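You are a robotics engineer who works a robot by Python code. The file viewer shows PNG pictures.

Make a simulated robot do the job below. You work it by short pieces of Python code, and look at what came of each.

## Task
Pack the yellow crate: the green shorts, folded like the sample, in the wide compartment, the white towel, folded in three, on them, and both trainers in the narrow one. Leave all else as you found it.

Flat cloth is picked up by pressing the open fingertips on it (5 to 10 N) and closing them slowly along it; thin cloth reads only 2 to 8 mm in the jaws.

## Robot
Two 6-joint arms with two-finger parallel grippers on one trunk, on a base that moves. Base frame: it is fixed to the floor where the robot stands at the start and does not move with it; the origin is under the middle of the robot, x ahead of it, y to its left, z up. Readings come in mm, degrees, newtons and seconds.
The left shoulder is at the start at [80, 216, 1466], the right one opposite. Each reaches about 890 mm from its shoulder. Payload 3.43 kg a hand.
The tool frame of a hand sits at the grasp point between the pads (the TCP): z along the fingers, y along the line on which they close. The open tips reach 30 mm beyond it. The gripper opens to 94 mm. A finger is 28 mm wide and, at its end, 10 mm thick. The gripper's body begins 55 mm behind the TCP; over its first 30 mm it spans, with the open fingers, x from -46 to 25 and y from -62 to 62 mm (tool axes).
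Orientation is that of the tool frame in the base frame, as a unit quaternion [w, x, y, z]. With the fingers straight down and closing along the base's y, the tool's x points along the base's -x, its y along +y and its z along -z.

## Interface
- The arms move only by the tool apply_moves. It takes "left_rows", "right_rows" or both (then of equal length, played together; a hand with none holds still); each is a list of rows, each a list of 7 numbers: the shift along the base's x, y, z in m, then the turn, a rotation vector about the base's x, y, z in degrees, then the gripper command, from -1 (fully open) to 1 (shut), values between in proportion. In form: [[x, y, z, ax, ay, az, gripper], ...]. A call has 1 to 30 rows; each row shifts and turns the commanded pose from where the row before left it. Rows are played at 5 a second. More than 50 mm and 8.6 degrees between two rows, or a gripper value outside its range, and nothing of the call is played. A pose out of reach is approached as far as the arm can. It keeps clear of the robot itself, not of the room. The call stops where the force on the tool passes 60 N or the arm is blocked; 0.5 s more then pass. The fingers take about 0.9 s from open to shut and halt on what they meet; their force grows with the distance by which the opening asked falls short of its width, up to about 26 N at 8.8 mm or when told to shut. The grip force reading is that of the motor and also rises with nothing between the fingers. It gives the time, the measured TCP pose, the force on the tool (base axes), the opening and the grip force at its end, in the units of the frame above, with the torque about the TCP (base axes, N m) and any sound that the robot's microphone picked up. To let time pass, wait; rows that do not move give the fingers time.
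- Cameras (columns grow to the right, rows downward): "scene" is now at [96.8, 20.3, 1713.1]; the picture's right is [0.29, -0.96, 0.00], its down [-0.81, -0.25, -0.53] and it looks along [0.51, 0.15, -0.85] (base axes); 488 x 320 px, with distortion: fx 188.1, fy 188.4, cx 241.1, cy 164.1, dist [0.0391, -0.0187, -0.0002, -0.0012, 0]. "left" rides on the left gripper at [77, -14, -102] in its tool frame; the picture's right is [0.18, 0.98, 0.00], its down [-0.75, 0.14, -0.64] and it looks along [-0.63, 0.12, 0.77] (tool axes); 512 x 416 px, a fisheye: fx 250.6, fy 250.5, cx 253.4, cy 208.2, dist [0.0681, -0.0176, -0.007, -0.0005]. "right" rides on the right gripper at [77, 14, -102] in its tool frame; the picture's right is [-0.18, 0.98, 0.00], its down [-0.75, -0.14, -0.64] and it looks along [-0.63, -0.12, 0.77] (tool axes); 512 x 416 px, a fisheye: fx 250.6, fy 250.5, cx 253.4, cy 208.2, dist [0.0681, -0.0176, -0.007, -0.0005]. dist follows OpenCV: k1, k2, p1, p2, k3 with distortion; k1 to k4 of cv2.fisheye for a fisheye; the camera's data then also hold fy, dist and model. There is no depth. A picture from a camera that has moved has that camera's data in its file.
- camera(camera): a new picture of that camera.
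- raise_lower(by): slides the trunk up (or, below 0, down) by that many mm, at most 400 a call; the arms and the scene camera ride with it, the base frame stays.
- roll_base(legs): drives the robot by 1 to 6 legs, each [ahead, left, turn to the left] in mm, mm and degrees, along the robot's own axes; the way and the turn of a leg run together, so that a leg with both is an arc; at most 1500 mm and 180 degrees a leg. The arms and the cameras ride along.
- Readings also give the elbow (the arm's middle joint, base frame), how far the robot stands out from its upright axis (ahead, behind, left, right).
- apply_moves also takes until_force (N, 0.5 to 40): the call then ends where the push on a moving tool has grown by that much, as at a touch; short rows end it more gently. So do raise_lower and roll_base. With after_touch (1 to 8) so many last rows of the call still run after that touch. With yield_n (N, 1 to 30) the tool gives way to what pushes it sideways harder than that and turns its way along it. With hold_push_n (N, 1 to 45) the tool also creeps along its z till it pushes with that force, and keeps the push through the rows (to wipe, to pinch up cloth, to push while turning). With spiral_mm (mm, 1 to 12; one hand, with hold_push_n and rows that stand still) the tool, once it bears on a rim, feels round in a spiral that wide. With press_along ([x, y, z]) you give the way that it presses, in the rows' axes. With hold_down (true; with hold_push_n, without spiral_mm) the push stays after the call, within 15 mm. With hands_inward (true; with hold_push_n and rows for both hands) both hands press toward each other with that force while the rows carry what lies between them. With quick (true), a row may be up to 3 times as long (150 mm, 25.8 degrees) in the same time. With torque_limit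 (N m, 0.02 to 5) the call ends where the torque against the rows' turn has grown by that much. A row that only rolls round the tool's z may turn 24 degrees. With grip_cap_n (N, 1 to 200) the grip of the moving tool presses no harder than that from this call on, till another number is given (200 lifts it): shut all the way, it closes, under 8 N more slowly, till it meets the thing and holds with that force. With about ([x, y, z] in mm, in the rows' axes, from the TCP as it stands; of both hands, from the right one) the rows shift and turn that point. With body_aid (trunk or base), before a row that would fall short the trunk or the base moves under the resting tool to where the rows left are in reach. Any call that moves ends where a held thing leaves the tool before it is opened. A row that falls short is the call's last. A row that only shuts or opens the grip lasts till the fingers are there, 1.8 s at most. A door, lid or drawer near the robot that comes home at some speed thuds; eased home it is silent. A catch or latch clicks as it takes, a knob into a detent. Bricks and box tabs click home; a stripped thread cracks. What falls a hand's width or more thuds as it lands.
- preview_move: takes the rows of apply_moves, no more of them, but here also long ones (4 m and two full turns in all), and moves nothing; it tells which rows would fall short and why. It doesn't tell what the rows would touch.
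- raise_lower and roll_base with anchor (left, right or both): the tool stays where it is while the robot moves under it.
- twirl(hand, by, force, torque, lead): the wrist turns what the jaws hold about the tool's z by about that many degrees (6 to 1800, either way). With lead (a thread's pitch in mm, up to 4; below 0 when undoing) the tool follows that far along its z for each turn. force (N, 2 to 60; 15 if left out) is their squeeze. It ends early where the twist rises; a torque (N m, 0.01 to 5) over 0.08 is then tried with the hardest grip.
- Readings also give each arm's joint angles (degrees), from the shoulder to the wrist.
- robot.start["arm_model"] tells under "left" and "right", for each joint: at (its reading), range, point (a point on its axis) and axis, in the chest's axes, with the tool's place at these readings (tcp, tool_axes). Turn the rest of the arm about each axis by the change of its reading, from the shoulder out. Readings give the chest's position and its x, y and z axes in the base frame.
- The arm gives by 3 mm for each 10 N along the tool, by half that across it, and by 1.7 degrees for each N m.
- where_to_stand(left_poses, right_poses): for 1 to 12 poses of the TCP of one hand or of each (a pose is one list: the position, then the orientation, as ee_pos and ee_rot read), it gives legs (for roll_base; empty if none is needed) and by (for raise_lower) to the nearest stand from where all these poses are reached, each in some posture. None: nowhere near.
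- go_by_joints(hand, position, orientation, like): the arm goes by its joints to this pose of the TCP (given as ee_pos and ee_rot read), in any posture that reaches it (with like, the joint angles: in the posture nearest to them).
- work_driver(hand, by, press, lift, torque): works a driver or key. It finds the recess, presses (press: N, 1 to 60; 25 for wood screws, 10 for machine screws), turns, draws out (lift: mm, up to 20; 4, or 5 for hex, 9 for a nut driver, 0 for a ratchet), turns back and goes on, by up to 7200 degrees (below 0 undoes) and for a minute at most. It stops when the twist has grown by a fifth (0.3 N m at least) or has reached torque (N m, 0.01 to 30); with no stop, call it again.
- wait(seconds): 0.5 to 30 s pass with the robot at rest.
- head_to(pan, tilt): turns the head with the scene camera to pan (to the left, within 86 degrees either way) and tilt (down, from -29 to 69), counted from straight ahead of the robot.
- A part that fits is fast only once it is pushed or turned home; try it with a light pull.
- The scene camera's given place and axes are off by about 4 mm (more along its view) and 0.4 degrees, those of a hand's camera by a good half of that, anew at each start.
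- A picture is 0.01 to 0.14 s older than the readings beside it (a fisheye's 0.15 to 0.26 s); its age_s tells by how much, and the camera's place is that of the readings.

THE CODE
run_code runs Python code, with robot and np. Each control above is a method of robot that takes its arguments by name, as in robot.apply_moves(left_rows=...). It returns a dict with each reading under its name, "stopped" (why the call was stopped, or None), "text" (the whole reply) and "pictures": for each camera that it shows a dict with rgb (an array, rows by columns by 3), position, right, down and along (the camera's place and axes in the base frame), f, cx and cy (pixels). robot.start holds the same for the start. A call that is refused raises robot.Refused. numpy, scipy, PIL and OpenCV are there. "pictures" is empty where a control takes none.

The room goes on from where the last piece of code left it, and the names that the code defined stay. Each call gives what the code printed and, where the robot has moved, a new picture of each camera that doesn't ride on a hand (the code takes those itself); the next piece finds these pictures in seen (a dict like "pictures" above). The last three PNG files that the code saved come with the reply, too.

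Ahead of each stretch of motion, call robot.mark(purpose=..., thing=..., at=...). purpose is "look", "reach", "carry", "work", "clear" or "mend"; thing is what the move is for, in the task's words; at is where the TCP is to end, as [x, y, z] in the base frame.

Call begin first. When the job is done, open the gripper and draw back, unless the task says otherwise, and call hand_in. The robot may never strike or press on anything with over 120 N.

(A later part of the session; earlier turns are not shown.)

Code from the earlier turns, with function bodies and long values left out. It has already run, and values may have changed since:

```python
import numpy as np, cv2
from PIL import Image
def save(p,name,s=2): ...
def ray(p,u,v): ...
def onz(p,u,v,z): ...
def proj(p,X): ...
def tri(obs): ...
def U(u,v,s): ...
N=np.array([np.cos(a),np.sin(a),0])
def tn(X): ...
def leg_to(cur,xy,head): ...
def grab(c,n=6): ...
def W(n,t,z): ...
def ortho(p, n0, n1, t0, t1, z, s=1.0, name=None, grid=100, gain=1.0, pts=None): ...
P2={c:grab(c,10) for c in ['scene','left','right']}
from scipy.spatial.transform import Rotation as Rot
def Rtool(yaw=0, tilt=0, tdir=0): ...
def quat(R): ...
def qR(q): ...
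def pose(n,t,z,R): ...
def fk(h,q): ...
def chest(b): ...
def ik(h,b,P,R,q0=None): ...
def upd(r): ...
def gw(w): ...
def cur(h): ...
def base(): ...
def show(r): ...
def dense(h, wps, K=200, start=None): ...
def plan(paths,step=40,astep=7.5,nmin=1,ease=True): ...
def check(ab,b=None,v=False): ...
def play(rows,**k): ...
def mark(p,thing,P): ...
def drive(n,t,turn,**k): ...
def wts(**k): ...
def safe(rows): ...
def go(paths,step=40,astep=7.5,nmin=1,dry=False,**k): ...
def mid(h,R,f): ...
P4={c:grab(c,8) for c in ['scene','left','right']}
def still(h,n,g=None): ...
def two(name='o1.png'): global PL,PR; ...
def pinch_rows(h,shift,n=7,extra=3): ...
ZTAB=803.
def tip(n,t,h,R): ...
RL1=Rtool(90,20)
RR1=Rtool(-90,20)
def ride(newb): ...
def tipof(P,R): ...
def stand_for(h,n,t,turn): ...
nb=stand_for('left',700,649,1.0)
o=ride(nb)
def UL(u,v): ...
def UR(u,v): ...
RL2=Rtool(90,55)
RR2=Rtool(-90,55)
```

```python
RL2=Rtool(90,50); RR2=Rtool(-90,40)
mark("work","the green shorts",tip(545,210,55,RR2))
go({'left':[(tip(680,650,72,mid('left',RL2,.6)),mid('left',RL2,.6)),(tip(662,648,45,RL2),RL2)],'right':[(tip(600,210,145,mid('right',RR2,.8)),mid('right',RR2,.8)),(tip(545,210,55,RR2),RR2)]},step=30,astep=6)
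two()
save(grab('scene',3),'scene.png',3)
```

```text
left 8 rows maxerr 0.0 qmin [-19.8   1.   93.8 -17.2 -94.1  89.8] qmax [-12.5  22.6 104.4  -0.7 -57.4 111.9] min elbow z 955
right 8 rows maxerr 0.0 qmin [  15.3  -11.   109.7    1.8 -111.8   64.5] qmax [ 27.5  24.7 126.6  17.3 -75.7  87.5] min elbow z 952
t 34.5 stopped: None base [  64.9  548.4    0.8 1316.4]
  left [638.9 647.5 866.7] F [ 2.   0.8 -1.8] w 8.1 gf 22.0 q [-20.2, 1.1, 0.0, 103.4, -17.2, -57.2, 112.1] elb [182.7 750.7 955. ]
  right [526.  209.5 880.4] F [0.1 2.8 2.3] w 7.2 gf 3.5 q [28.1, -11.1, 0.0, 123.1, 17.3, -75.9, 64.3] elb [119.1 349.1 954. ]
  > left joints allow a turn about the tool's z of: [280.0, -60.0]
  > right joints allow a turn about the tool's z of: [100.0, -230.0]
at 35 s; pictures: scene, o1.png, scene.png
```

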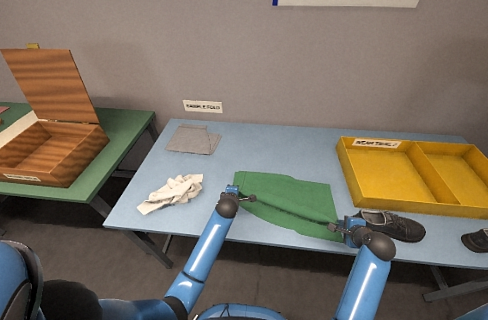

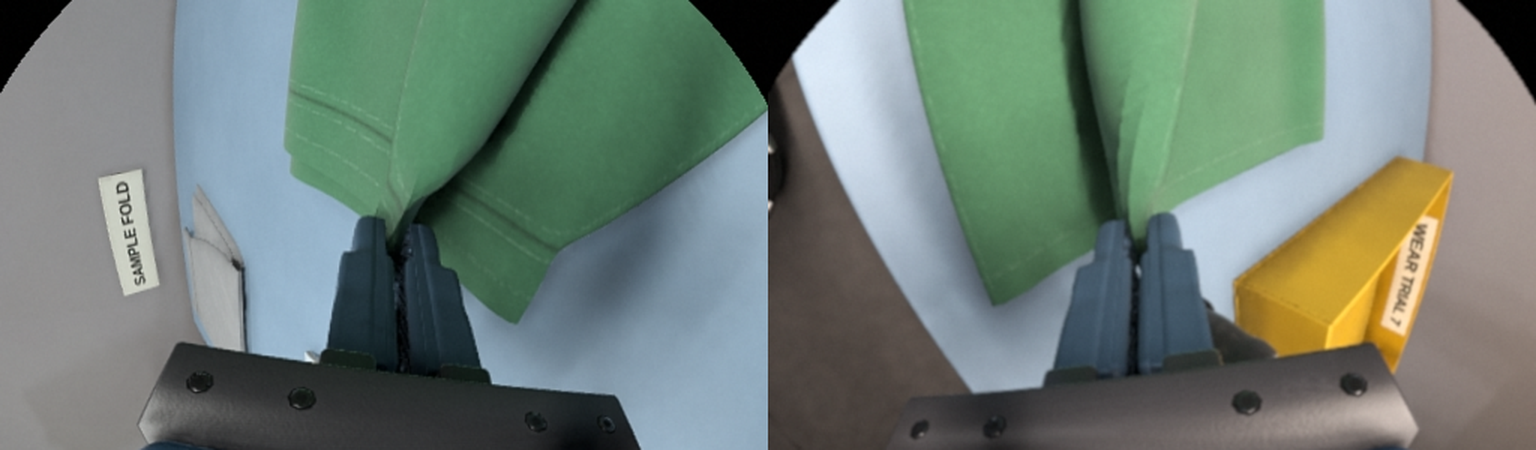

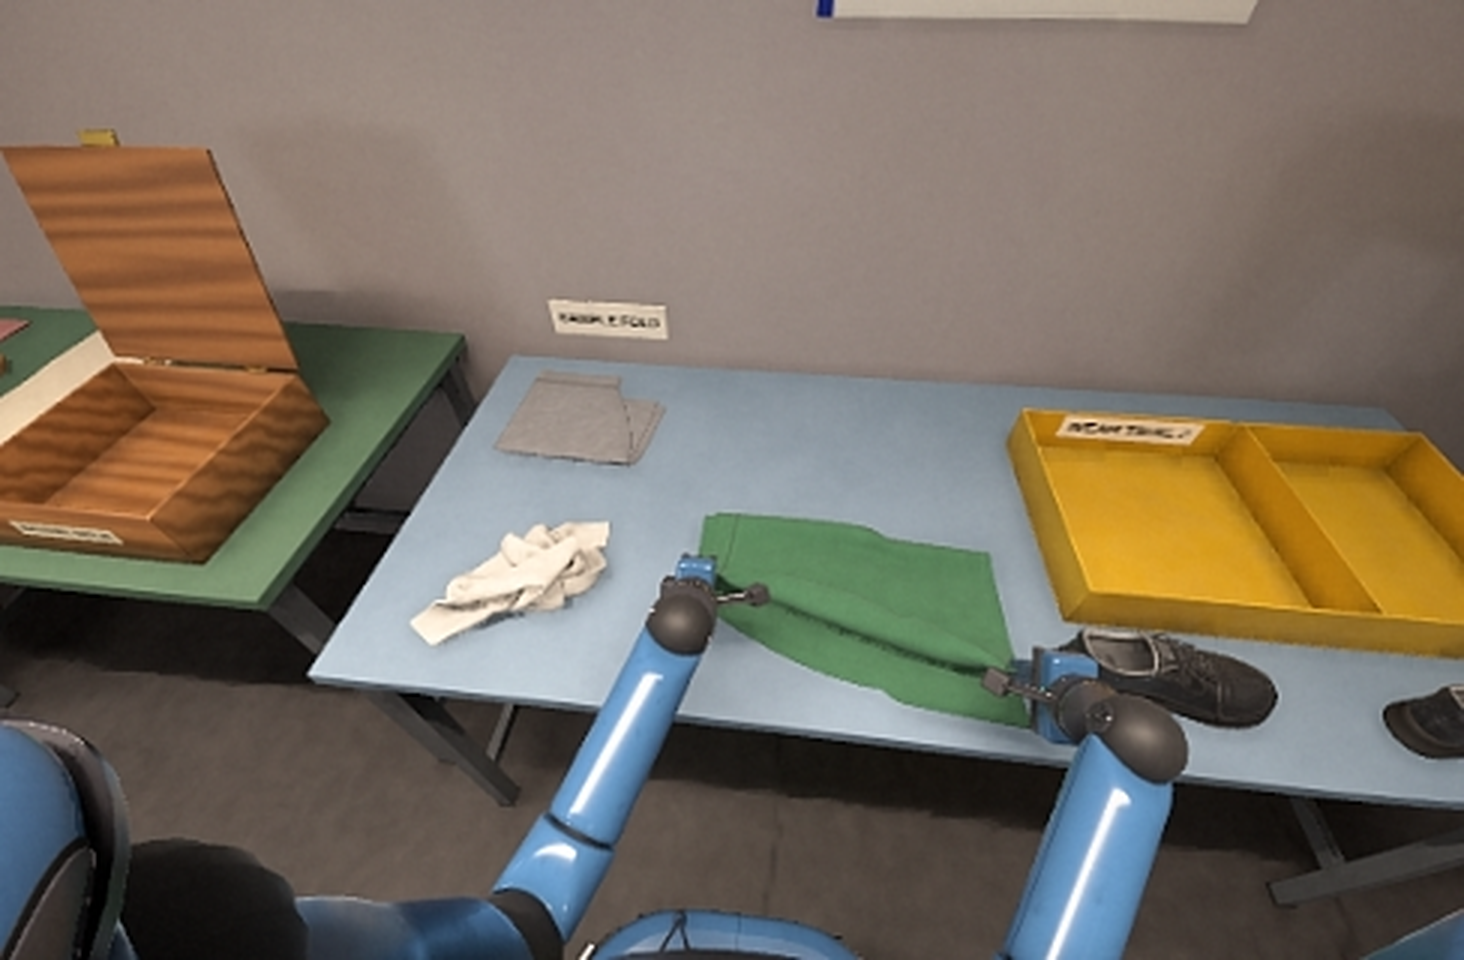

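```python
print(tn(onz(PL,*UL(517,323),804)),tn(onz(PR,*UR(998,305),804)),tn(onz(PL,*UL(286,150),810)),tn(onz(PR,*UR(1322,140),808)))
RL3=Rtool(90,42); RR3=Rtool(-90,36)
mark("work","the green shorts",tip(530,210,18,RR3))
go({'left':[(tip(650,648,18,RL3),RL3)],'right':[(tip(528,210,18,RR3),RR3)]},step=20,astep=6)
mark("clear","the green shorts",tip(500,210,60,RR3))
play({'left_rows':still('left',3,gw(30)),'right_rows':still('right',3,gw(30))})
two('o2.png')
RL4=Rtool(90,30); RR4=Rtool(-90,22)
go({'left':[(tip(615,650,35,RL3),RL3,36),(tip(590,660,100,RL4),RL4,44)],'right':[(tip(500,210,38,Rtool(-90,30)),Rtool(-90,30),36),(tip(490,225,110,RR4),RR4,44)]},step=25,astep=6)
two()
save(grab('scene',3),'scene.png',3)
```

```text
[611.9 665.9 804. ] [489.7 190.7 804. ] [815.2 655.9 810. ] [787.6 186.5 808. ]
left 3 rows maxerr 0.0 qmin [-19.7   1.5 101.2 -16.  -63.9 110. ] qmax [-19.2   2.5 102.8 -13.6 -59.6 111.4] min elbow z 955
right 3 rows maxerr 0.0 qmin [ 27.6 -12.6 119.3  16.1 -75.4  63.1] qmax [ 27.9 -11.5 121.7  16.9 -74.5  64. ] min elbow z 954
t 36.0 stopped: None base [  64.9  548.4    0.8 1316.4]
  left [630.  647.5 844. ] F [ 2.5 -0.3 -1.1] w 8.1 gf 22.8 q [-19.8, 2.7, 0.0, 101.1, -14.0, -64.0, 110.0] elb [191.7 747.9 956. ]
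  right [510.5 210.  845.5] F [1.2 2.2 1.6] w 7.2 gf 3.3 q [28.6, -12.8, 0.0, 119.6, 16.4, -74.4, 62.8] elb [109.6 354.1 955. ]
  > left joints allow a turn about the tool's z of: [280.0, -60.0]
  > right joints allow a turn about the tool's z of: [110.0, -230.0]
t 37.2 stopped: None base [  65.   548.3    0.8 1316.4]
  left [630.2 647.3 843.8] F [ 3.1 -0.7 -0.1] w 30.0 gf 0.0 q [-19.8, 2.7, 0.0, 101.0, -14.0, -63.9, 110.0] elb [191.7 747.9 956. ]
  right [510.7 209.9 845.1] F [0.9 1.7 1.7] w 30.3 gf 0.1 q [28.5, -12.8, 0.0, 119.5, 16.4, -74.4, 62.8] elb [109.6 354.1 955. ]
  > left_mean force: [2.42, 1.85, -0.34]
  > right_mean force: [-0.82, 1.91, 1.66]
  > left joints allow a turn about the tool's z of: [280.0, -60.0]
  > right joints allow a turn about the tool's z of: [110.0, -230.0]
left 6 rows maxerr 0.0 qmin [-20.7  -2.1 104.2 -14.3 -95.5 104.5] qmax [-18.4   4.3 120.1  -8.7 -65.1 110.7] min elbow z 953
right 6 rows maxerr 0.0 qmin [  24.   -13.   121.4    9.  -110.    63.2] qmax [ 28.7  -4.1 134.6  15.5 -77.9  71.5] min elbow z 952
t 39.0 stopped: None base [  65.   548.3    0.8 1316.4]
  left [574.9 660.7 928.6] F [ 0.6  0.7 -1.8] w 43.8 gf 0.0 q [-18.4, 4.2, 0.0, 120.1, -8.2, -95.1, 104.2] elb [200.8 746.5 958. ]
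  right [478.7 225.1 941. ] F [0.7 0.7 1. ] w 43.2 gf 0.1 q [24.5, -4.3, 0.0, 135.1, 9.0, -110.1, 71.5] elb [158.1 329.9 952. ]
  > left joints allow a turn about the tool's z of: [270.0, -60.0]
  > right joints allow a turn about the tool's z of: [100.0, -240.0]
at 39 s; pictures: scene, o2.png, o1.png, scene.png
```

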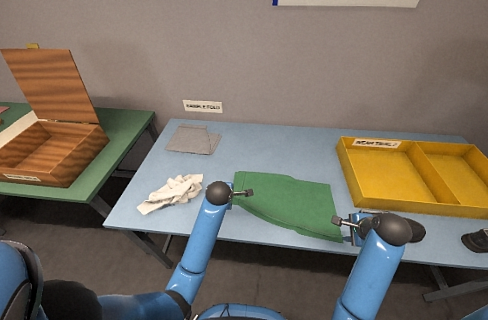

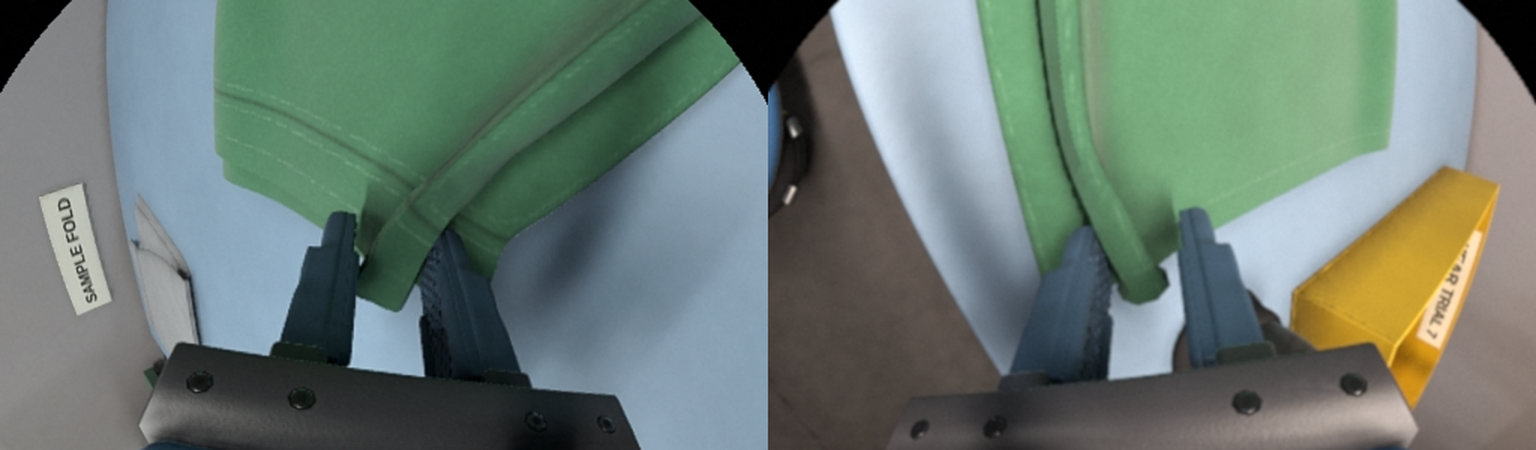

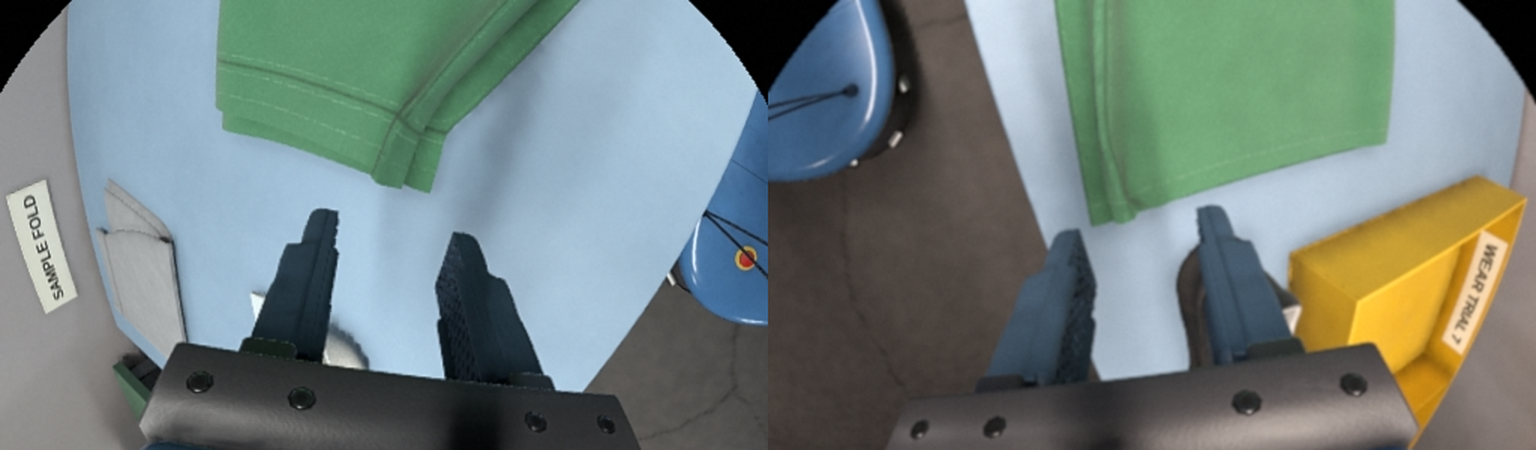

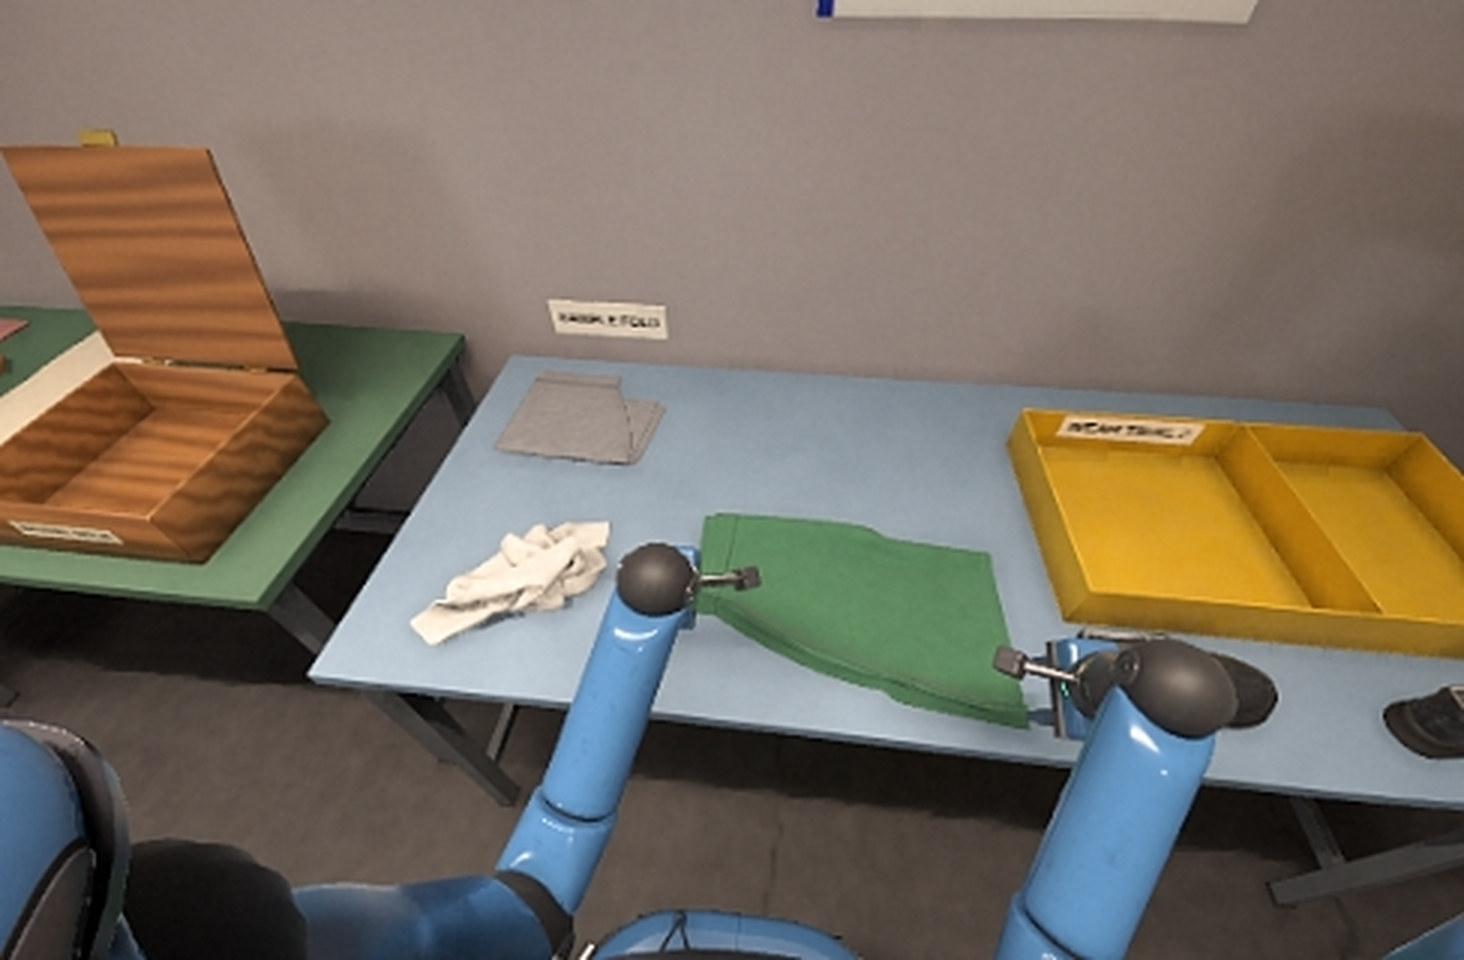

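```python
show(robot.wait(seconds=2))
PL=grab('left',6);PR=grab('right',6)
def crop(p,x0,y0,x1,y1,s): return np.array(Image.fromarray(p['rgb'][y0:y1,x0:x1]).resize(((x1-x0)*s,(y1-y0)*s),Image.BICUBIC))
Image.fromarray(np.hstack([crop(PL,200,0,400,150,4),crop(PR,150,0,350,170,4)[80:]])).save('o1.png')
PS=grab('scene',8)
ortho(PS,430,900,100,760,805,1.8,'o2.png',grid=50)
```

```text
t 41.0 stopped: None base [  64.9  548.4    0.8 1316.4]
  left [574.9 660.8 928.5] F [ 0.6  0.7 -1.6] w 43.8 gf 0.1 q [-18.5, 4.2, 0.0, 120.0, -8.2, -95.1, 104.3] elb [200.8 746.5 958. ]
  right [478.6 224.9 940.9] F [0.6 0.7 1. ] w 43.2 gf 0.1 q [24.6, -4.3, 0.0, 135.0, 9.1, -110.0, 71.5] elb [158.1 329.9 952. ]
  > left_mean force: [-0.15, 0.87, -1.66]
  > right_mean force: [-0.1, 0.94, 0.94]
at 41 s; pictures: scene, o1.png, o2.png
```

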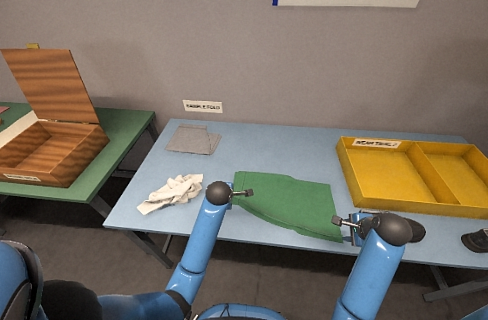

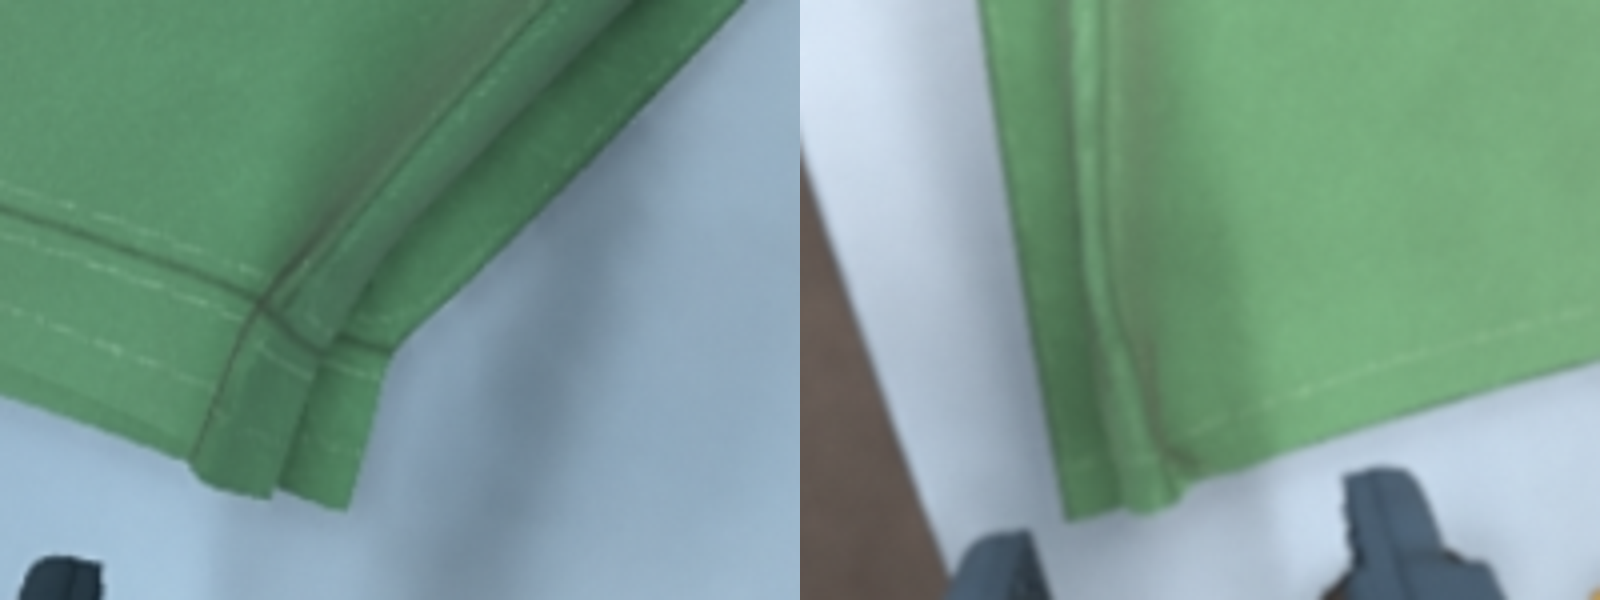

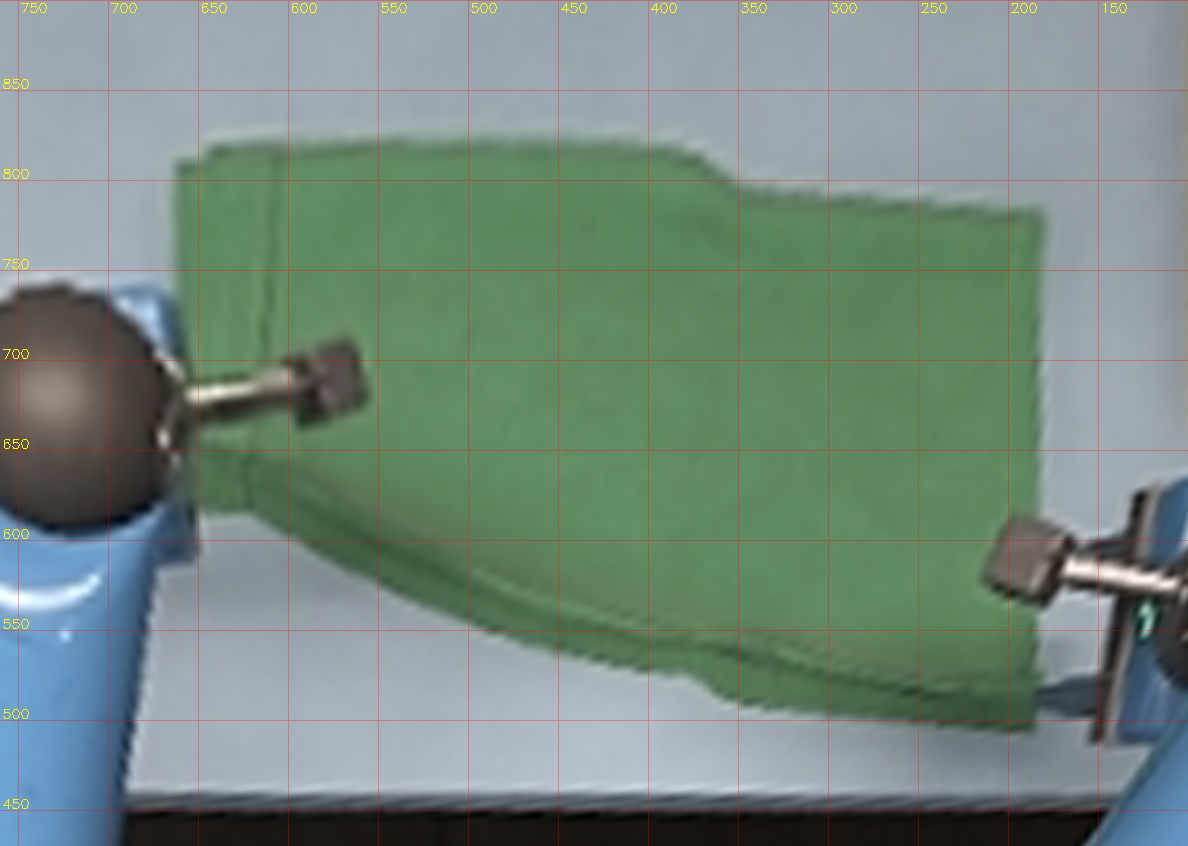

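```python
RLs=Rtool(90,15); RRs=Rtool(-90,15)
mark("mend","the green shorts",tip(470,280,10,RRs))
pl=[(tip(650,585,70,RLs),RLs,0),(tip(655,560,22,RLs),RLs,0),(tip(638,563,10.5,RLs),RLs,0)]
pr=[(tip(560,270,70,RRs),RRs,0),(tip(575,280,22,RRs),RRs,0),(tip(558,280,10.5,RRs),RRs,0)]
go({'left':pl,'right':pr},step=30)
two('o2.png')
go({'left':[(tip(560,595,10,RLs),RLs),(tip(545,610,45,RLs),RLs)],'right':[(tip(478,283,10,RRs),RRs),(tip(465,280,45,Rtool(-90,20)),Rtool(-90,20))]},step=14)
two()
PS=grab('scene',6)
ortho(PS,430,900,100,760,805,1.5,'o3.png',grid=50)
```

```text
left 7 rows maxerr 0.0 qmin [ -25.7    8.2   82.    -8.2 -100.8  105.3] qmax [-19.2  24.1 115.6  -5.7 -91.7 113.9] min elbow z 963
right 7 rows maxerr 0.0 qmin [   9.2   -2.   109.2    2.2 -110.3   74. ] qmax [ 20.8   5.3 132.3   7.5 -97.3  82.2] min elbow z 953
t 42.9 stopped: None base [  64.9  548.4    0.8 1316.5]
  left [630.5 562.5 843.7] F [-0.1  0.   0. ] w 0.0 gf 18.5 q [-26.1, 21.5, 0.0, 83.9, -6.3, -92.0, 114.0] elb [291.9 694.2 993. ]
  right [549.3 280.8 842.7] F [0.2 0.7 0.6] w 0.0 gf 20.5 q [10.1, 1.0, 0.0, 111.1, 2.6, -97.4, 81.6] elb [192.  327.4 955. ]
  > left joints allow a turn about the tool's z of: [280.0, -50.0]
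  > right joints allow a turn about the tool's z of: [90.0, -250.0]
left 10 rows maxerr 0.0 qmin [ -26.5    6.4   86.8   -6.5 -103.8  112.1] qmax [-25.1  19.5 111.1  -6.3 -92.9 114.3] min elbow z 961
right 10 rows maxerr 0.0 qmin [  9.7 -14.8 112.6   2.5 -97.8  78.5] qmax [ 13.6  -0.3 131.9   4.4 -96.4  81.5] min elbow z 952
t 45.4 stopped: None base [  65.   548.3    0.8 1316.4]
  left [537.2 610.6 876.4] F [ 1.3 -0.1 -0.1] w 0.0 gf 18.6 q [-25.4, 6.6, 0.0, 110.9, -6.2, -103.8, 112.0] elb [211.9 733.6 961. ]
  right [455.7 279.6 876.6] F [1.4 1.1 0.5] w 0.0 gf 20.2 q [14.0, -14.6, 0.0, 132.0, 4.2, -98.1, 78.7] elb [ 94.9 346.7 957. ]
  > left joints allow a turn about the tool's z of: [280.0, -60.0]
  > right joints allow a turn about the tool's z of: [90.0, -250.0]
at 45 s; pictures: scene, o2.png, o1.png, o3.png
```

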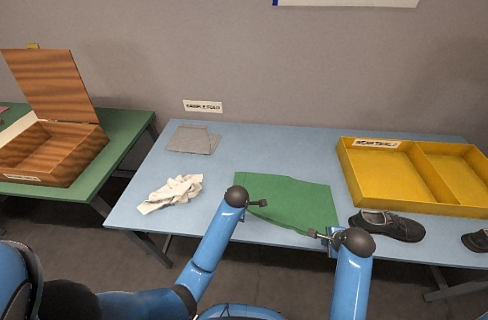

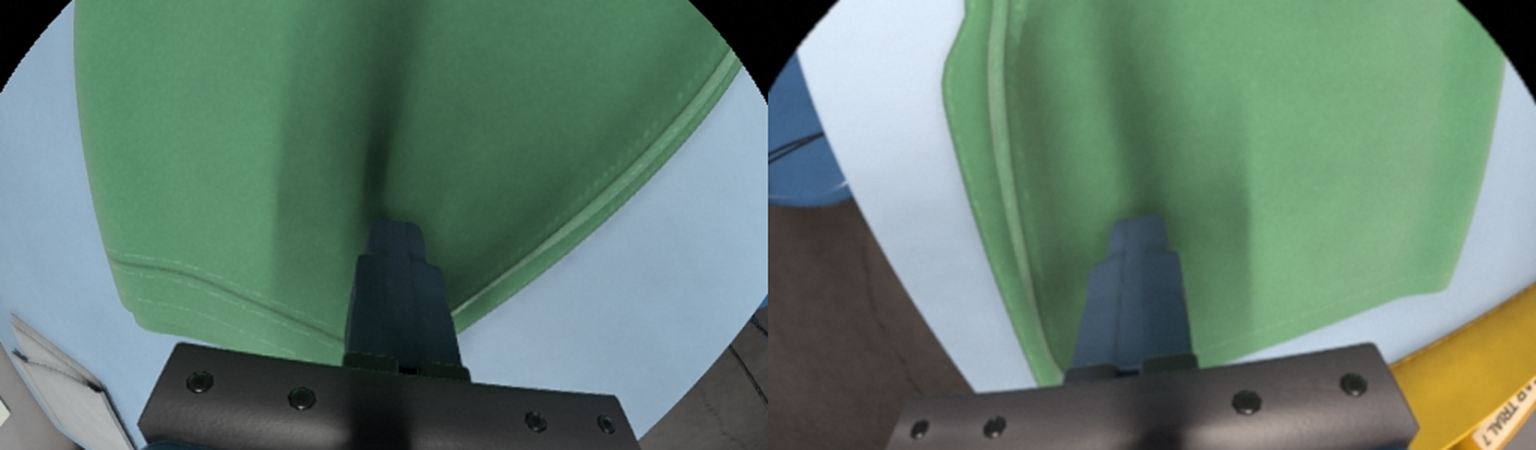

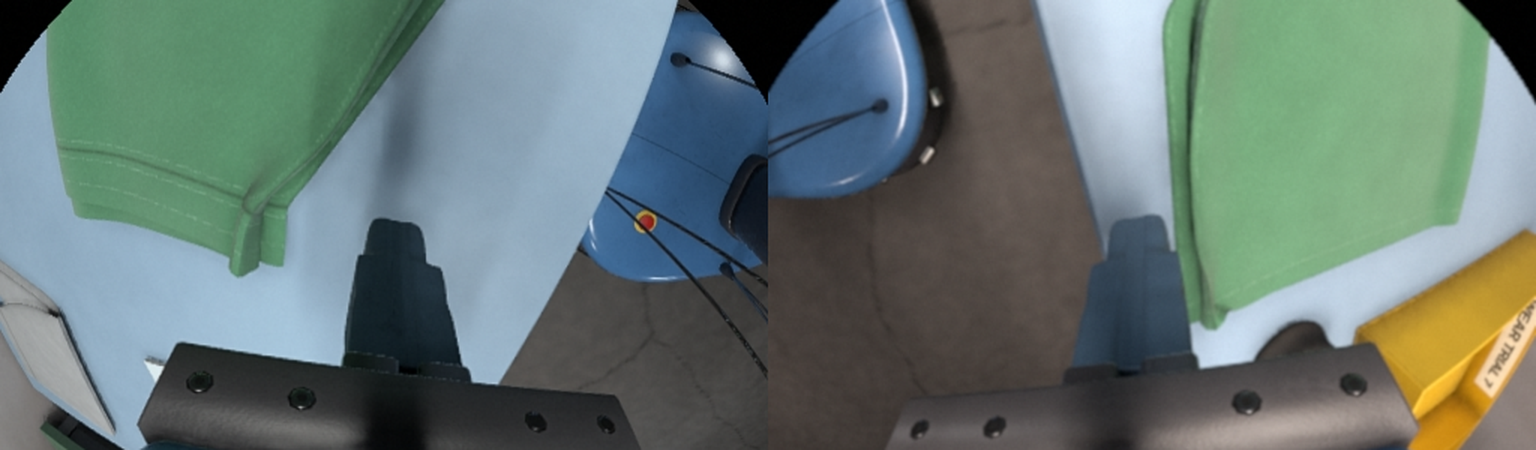

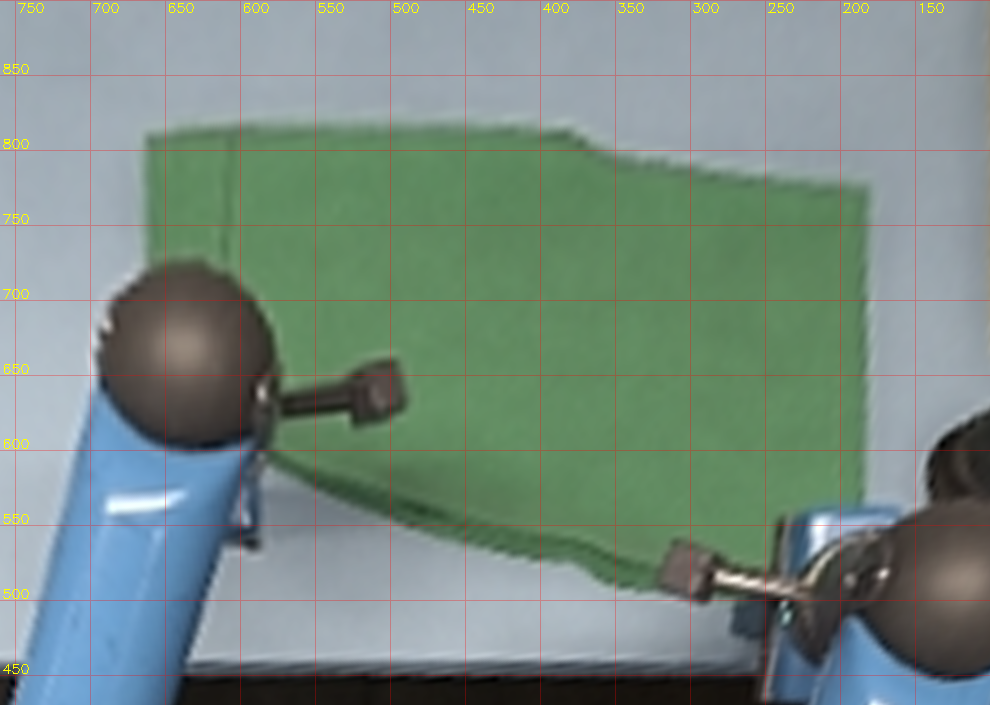

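```python
S6=grab('scene',6)
print('foot',tn(onz(S6,*U(507,803,3),0)),tn(onz(P2['left'],*U(708,178,2),0)))
print('leg top',tn(onz(S6,*U(375,692,3),760)))
def segd(p1,q1,p2,q2):
    s=np.linspace(0,1,25)[:,None]; A=p1+(q1-p1)*s; B=p2+(q2-p2)*s
    return np.linalg.norm(A[:,None]-B[None],axis=2).min()
def caps(h,b,P,R,q0=None):
    q,e,el,wr=ik(h,b,P,R,q0); c,C=chest(b); sh=C@fk(h,q)[2][1]+c; el=W(*el); wr=W(*wr)
    sg=-1 if h=='left' else 1
    cam=P+R@np.array([77,14*sg,-102.])
    body=P+R@np.array([-10,0,-70.])
    return q,e,tn(el),[(sh,el,55),(el,wr,42),(wr,P-R[:,2]*90,40),(body-R[:,1]*30,body+R[:,1]*30,38),(cam,P+R@np.array([20,0,-120.]),18),(P-R[:,2]*50,P+R[:,2]*20,16)]
def clear(b,PLf,RLf,PRt,RRt,v=True):
    ql,e1,el1,cl=caps('left',b,PLf,RLf); qr,e2,el2,cr=caps('right',b,PRt,RRt)
    d=min((segd(x[0],x[1],y[0],y[1])-x[2]-y[2],i,j) for i,x in enumerate(cl) for j,y in enumerate(cr))
    if v: print('   gap',np.round(d),'L',ql.round(),round(e1),el1.round(),'R',qr.round(),round(e2),el2.round())
    return d[0],e1,e2
def Rf(yaw,lean_n,lean_t):
    # first lean toward +n, then turn the whole about n so that the fingers point toward +t
    return Rot.from_rotvec(N*np.radians(lean_t)).as_matrix()@Rtool(yaw,lean_n)
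print(tn(Rf(0,0,30)[:,2]*100))
for hd in (-20,-30,-40):
 for nb_,tb in ((250,780),(250,830),(290,780)):
  b=(nb_,tb,hd,1316); print(b)
  Rl=Rf(0,0,0);Rr=Rf(0,20,0)
  clear(b,tip(790,650,0,Rl),Rl,tip(655,650,0,Rr),Rr)
  Rl=Rf(0,0,10);Rr=Rf(0,20,10)
  clear(b,tip(790,530,170,Rl),Rl,tip(655,530,170,Rr),Rr)
  clear(b,tip(790,430,15,Rl),Rl,tip(655,430,15,Rr),Rr)
```

```text
foot [ 496.  1137.7    0. ] [ 504.8 1145.5    0. ]
leg top [ 462.1 1102.6  760. ]
[  0.   50.  -86.6]
(250, 780, -20, 1316)
   gap [34.  4.  3.] L [ -18.   24.   80.    0. -104.   38.] 0 [540. 845. 999.] R [-37.  -2. 111.  -6. -90.  16.] 0 [277. 558. 953.]
   gap [34.  4.  3.] L [ -30.   52.   57.   -8. -115.   47.] 23 [ 597.  718. 1123.] R [  -9.    7.  132.   15. -115.    1.] 17 [328. 536. 960.]
   gap [34.  4.  3.] L [-35.  62.  12.  -6. -74.  56.] 36 [ 591.  678. 1180.] R [  6.   2. 109.  17. -97. -20.] 0 [297. 528. 955.]
(250, 830, -20, 1316)
   gap [34.  4.  3.] L [ -22.   29.   71.    0. -100.   42.] 0 [ 554.  864. 1018.] R [-29.  -3. 113.  -3. -90.   8.] 0 [267. 603. 952.]
   gap [34.  4.  3.] L [ -33.   59.   45.   -6. -112.   51.] 0 [ 598.  742. 1163.] R [  -1.    8.  130.   18. -115.   -5.] 19 [332. 572. 962.]
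   gap [34.  4.  3.] L [-37.  63.  12.  -5. -69.  58.] 62 [ 581.  720. 1183.] R [ 13.   6. 104.  19. -98. -26.] 0 [314. 560. 960.]
(290, 780, -20, 1316)
   gap [34.  4.  3.] L [ -21.   19.   88.    0. -106.   41.] 0 [552. 857. 984.] R [-39.  -8. 117.  -7. -91.  18.] 0 [281. 546. 952.]
   gap [31.  1.  3.] L [ -33.   44.   71.   -8. -115.   49.] 42 [ 605.  732. 1082.] R [  -8.    0.  140.   16. -115.    0.] 20 [329. 542. 954.]
   gap [34.  4.  3.] L [-38.  62.  12.  -5. -77.  59.] 22 [ 617.  669. 1178.] R [  9.  -3. 115.  18. -98. -23.] 0 [305. 542. 952.]
(250, 780, -30, 1316)
   gap [34.  4.  3.] L [  -7.   17.   90.   -0. -107.   37.] 0 [540. 841. 981.] R [-45.   4. 104.  -5. -89.  14.] 0 [272. 570. 957.]
   gap [19.  1.  3.] L [ -21.   39.   80.   -9. -115.   46.] 50 [ 590.  727. 1059.] R [ -20.   13.  124.   15. -115.    1.] 11 [327. 533. 972.]
   gap [34.  4.  3.] L [-26.  62.  12.  -6. -80.  57.] 12 [ 615.  648. 1176.] R [ -6.   8. 102.  17. -95. -19.] 0 [290. 518. 962.]
(250, 830, -30, 1316)
   gap [34.  4.  3.] L [ -12.   22.   82.   -0. -104.   42.] 0 [555. 862. 995.] R [-37.   3. 106.  -2. -89.   7.] 0 [265. 610. 956.]
   gap [34.  4.  3.] L [ -23.   52.   57.   -7. -115.   51.] 25 [ 611.  728. 1124.] R [ -13.   14.  122.   17. -115.   -5.] 13 [330. 566. 974.]
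   gap [34.  4.  3.] L [-28.  62.  12.  -5. -74.  59.] 37 [ 605.  690. 1180.] R [  0.  11.  97.  18. -95. -25.] 0 [305. 549. 968.]
(290, 780, -30, 1316)
   gap [34.  4.  3.] L [ -11.   12.   97.   -0. -109.   41.] 0 [553. 853. 970.] R [-47.  -2. 111.  -6. -90.  16.] 0 [276. 561. 953.]
   gap [21.  1.  3.] L [ -24.   32.   91.   -9. -115.   49.] 62 [ 599.  744. 1030.] R [ -19.    7.  132.   15. -115.    1.] 17 [328. 538. 961.]
   gap [34.  4.  3.] L [-29.  57.  22.  -5. -87.  60.] 0 [ 633.  650. 1148.] R [ -3.   2. 109.  18. -97. -21.] 0 [298. 530. 956.]
(250, 780, -40, 1316)
   gap [34.  4.  3.] L [   4.   11.   98.   -0. -109.   36.] 0 [536. 832. 968.] R [-52.  10.  98.  -4. -88.  12.] 0 [267. 584. 965.]
   gap [10.  1.  3.] L [ -11.   29.   96.  -10. -115.   44.] 66 [ 581.  733. 1017.] R [ -30.   19.  116.   14. -115.    0.] 4 [326. 536. 987.]
   gap [34.  4.  3.] L [-16.  48.  40.  -6. -96.  56.] 0 [ 613.  651. 1100.] R [-17.  14.  94.  17. -93. -18.] 0 [286. 515. 974.]
(250, 830, -40, 1316)
   gap [34.  4.  3.] L [  -1.   16.   91.   -0. -107.   41.] 0 [552. 855. 978.] R [-45.   8.  99.  -2. -88.   5.] 0 [262. 622. 963.]
   gap [26.  1.  3.] L [ -14.   39.   80.   -9. -115.   49.] 51 [ 602.  737. 1057.] R [ -23.   21.  114.   17. -115.   -5.] 5 [329. 566. 991.]
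   gap [34.  4.  3.] L [-18.  62.  12.  -5. -80.  59.] 13 [ 626.  657. 1177.] R [-11.  17.  89.  18. -93. -24.] 0 [299. 544. 982.]
(290, 780, -40, 1316)
   gap [34.  4.  3.] L [   1.    6.  104.   -0. -111.   39.] 0 [549. 845. 960.] R [-53.   4. 105.  -5. -89.  13.] 0 [271. 577. 957.]
   gap [17.  1.  3.] L [ -14.   23.  105.  -10. -115.   48.] 75 [593. 750. 998.] R [ -29.   13.  124.   15. -115.   -0.] 12 [328. 540. 971.]
   gap [34.  4.  3.] L [ -19.   42.   51.   -5. -102.   59.] 0 [ 627.  663. 1070.] R [-15.   8. 101.  17. -95. -20.] 0 [293. 525. 963.]
at 45 s; pictures: none, as the robot has not moved
```

```python
print('collar rear',*[ (tn(x[0]),x[1]) for x in [tri([(P2['right'],*U(255,262,2)),(P4['right'],*U(60,377,2))])]])
def rel(bfrom,bto,P,R):
    c0,C0=chest(bfrom); c1,C1=chest(bto); return c1+C1@C0.T@(P-c0), C1@C0.T@R
for z in (1316,1360):
  b=(280,800,-30,z); print(b)
  Rl=Rf(0,5,0);Rr=Rf(0,22,0)
  clear(b,tip(790,650,0,Rl),Rl,tip(655,650,0,Rr),Rr)
  clear(b,tip(790,650,70,Rl),Rl,tip(655,650,70,Rr),Rr)
  Rl=Rf(0,22,0);Rr=Rf(0,36,0)
  clear(b,tip(790,550,150,Rl),Rl,tip(655,550,150,Rr),Rr)
  b=(280,540,-30,z)
  Rl=Rf(0,5,0);Rr=Rf(0,22,0)
  clear(b,tip(790,200,20,Rl),Rl,tip(655,200,20,Rr),Rr)
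  print(' carry grasp')
  Rl=Rf(0,0,0);Rr=Rf(0,10,0)
  clear(b,tip(790,400,0,Rl),Rl,tip(570,400,0,Rr),Rr)
print(wts(right_poses=[pose(900,900,830,Rtool(-30))]))
```

```text
collar rear (array([583.6, 137.2, 909. ]), [1.0, 1.0])
(280, 800, -30, 1316)
   gap [24.  4.  3.] L [ -14.   13.   95.   -4. -105.   42.] 0 [543. 865. 972.] R [-43.  -2. 111.  -5. -88.  13.] 0 [263. 579. 953.]
   gap [24.  4.  3.] L [ -14.   16.  104.   -4. -115.   42.] 5 [554. 855. 977.] R [ -43.    1.  121.   -5. -100.   11.] 0 [285. 584. 955.]
   gap [9. 4. 3.] L [ -28.   26.  102.  -20. -114.   48.] 0 [ 558.  783. 1007.] R [-25.  -3. 136.   3. -97.  -4.] 0 [261. 572. 952.]
   gap [24.  4.  3.] L [-27.  39.  57.  -4. -93.  57.] 0 [ 597.  469. 1060.] R [-11.   0. 112.   7. -92. -18.] 0 [276. 301. 954.]
 carry grasp
   gap [77.  1.  3.] L [ -11.   14.   94.   -0. -108.   41.] 0 [553. 604. 975.] R [ -47.   -7.  119.   -3. -102.   16.] 0 [233. 311. 952.]
(280, 800, -30, 1360)
   gap [24.  4.  3.] L [-14.  12.  89.  -3. -97.  43.] 0 [ 538.  870. 1014.] R [-43.  -3. 104.  -5. -80.  13.] 0 [257. 577. 996.]
   gap [24.  4.  3.] L [ -14.   14.   99.   -4. -109.   42.] 0 [ 547.  861. 1018.] R [-43.  -1. 115.  -5. -92.  12.] 0 [269. 580. 997.]
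   gap [9. 4. 3.] L [ -28.   23.   98.  -20. -108.   50.] 0 [ 549.  798. 1040.] R [-25.  -7. 131.   3. -88.  -4.] 0 [234. 574. 996.]
   gap [24.  4.  3.] L [-27.  40.  47.  -4. -85.  58.] 0 [ 599.  466. 1108.] R [-11.  -1. 106.   7. -84. -19.] 0 [268. 304. 997.]
 carry grasp
   gap [86.  1.  2.] L [ -11.   14.   87.   -0. -101.   41.] 0 [ 548.  608. 1016.] R [-47.  -8. 112.  -3. -94.  16.] 0 [225. 309. 996.]
([[225.0, 300.0, 0.0], [0.0, 0.0, 30.0]], 0.0)
at 45 s; pictures: scene
```

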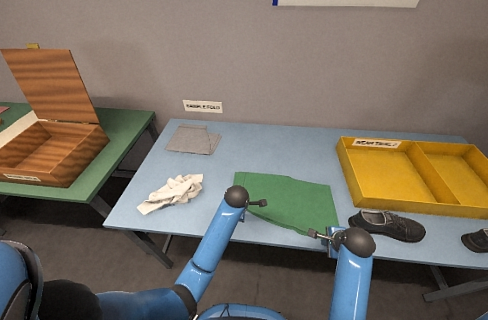

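```python
def pathgap(ab,b=None):
    b=b or base(); n=len(ab['left'][0])
    return [round(clear(b,ab['left'][0][i],ab['left'][1][i].as_matrix(),ab['right'][0][i],ab['right'][1][i].as_matrix(),False)[0]) for i in range(n)]
mark("reach","the green shorts",tip(790,660,75,Rf(0,5,0)))
show(robot.raise_lower(by=44))
B2=(280,800,-30,base()[3])
Rl=Rf(0,5,0);Rr=Rf(0,23,0)
tl=rel(B2,base(),tip(790,655,75,Rl),Rl); tr=rel(B2,base(),tip(655,655,75,Rr),Rr)
print(tn(tl[0]),tn(tr[0]))
paths={'left':[(tl[0],tl[1],46)],'right':[(tr[0],tr[1],46)]}
rows,ab=plan(paths); print(pathgap(ab)); check(ab); print(safe(rows))
```

```text
t 46.5 stopped: None base [  64.9  548.4    0.8 1360.7]
  left [537.9 610.3 919.7] F [ 1.1  1.1 -0.2] w 0.0 gf 18.3 q [-25.4, 6.7, 0.0, 110.7, -6.2, -103.7, 112.0] elb [ 212.5  732.8 1005. ]
  right [456.3 279.4 920.1] F [ 0.7 -0.1  1.2] w 0.0 gf 20.3 q [14.0, -14.6, 0.0, 131.9, 4.1, -98.0, 78.7] elb [  95.5  346.  1001. ]
[575.  683.6 907.9] [451.2 609.8 905.6]
[156, 148, 143, 140, 132, 115, 100, 85, 72, 60, 50, 43, 38, 35, 34, 29, 26]
left 17 rows maxerr 0.0 qmin [ -24.5    6.6  100.    -5.9 -110.1   41.7] qmax [ -13.    13.8  110.6   -2.6 -103.8  109.6] min elbow z 1005
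right 17 rows maxerr 0.0 qmin [-44.2 -17.2 115.8  -5.5 -97.3  12.9] qmax [ 11.1  -1.5 132.6   3.6 -90.9  76.9] min elbow z 997
True
at 47 s; pictures: scene
```

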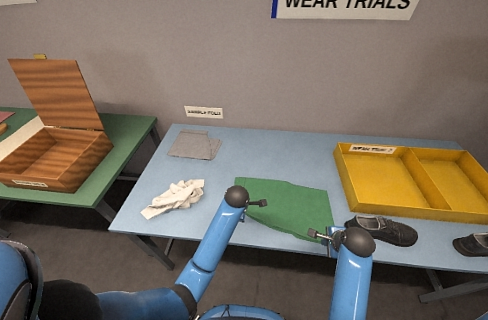

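```python
play(rows)
drive(*B2[:3])
PL=grab('left',4);PR=grab('right',4)
im1=ortho(PL,570,860,560,740,808,3,grid=25,pts=[tipof(*cur('left'))])
im2=ortho(PR,570,860,560,740,808,3,grid=25,pts=[tipof(*cur('right'))])
Image.fromarray(np.hstack([im1,im2])).save('o2.png')
two()
```

```text
t 50.4 stopped: None base [  64.9  548.4    0.8 1360.7]
  left [573.8 683.2 908.7] F [ 0.2  0.5 -0.6] w 45.0 gf 0.0 q [-13.5, 13.8, 0.0, 100.3, -3.6, -110.3, 41.6] elb [ 259.8  739.2 1018. ]
  right [450.6 610.2 906.1] F [0.8 0.9 1.1] w 45.0 gf 0.0 q [-44.2, -1.7, 0.0, 116.1, -5.6, -92.1, 13.3] elb [167.6 352.6 998. ]
  > left joints allow a turn about the tool's z of: [210.0, -130.0]
  > right joints allow a turn about the tool's z of: [70.0, -180.0]
t 53.1 stopped: None base [ 279.9  800.5  -28.4 1360.7]
  left [786.9 670.  908.6] F [ 0.3 -0.3  0.8] w 45.0 gf 0.0 q [-13.5, 13.8, 0.0, 100.4, -3.6, -110.3, 41.7] elb [ 540.7  872.7 1018. ]
  right [643.3 667.1 905.3] F [-0.4  1.6  0.3] w 45.0 gf 0.0 q [-44.2, -1.8, 0.0, 116.2, -5.6, -92.0, 13.4] elb [268.5 581.8 997. ]
at 53 s; pictures: scene, o2.png, o1.png
```

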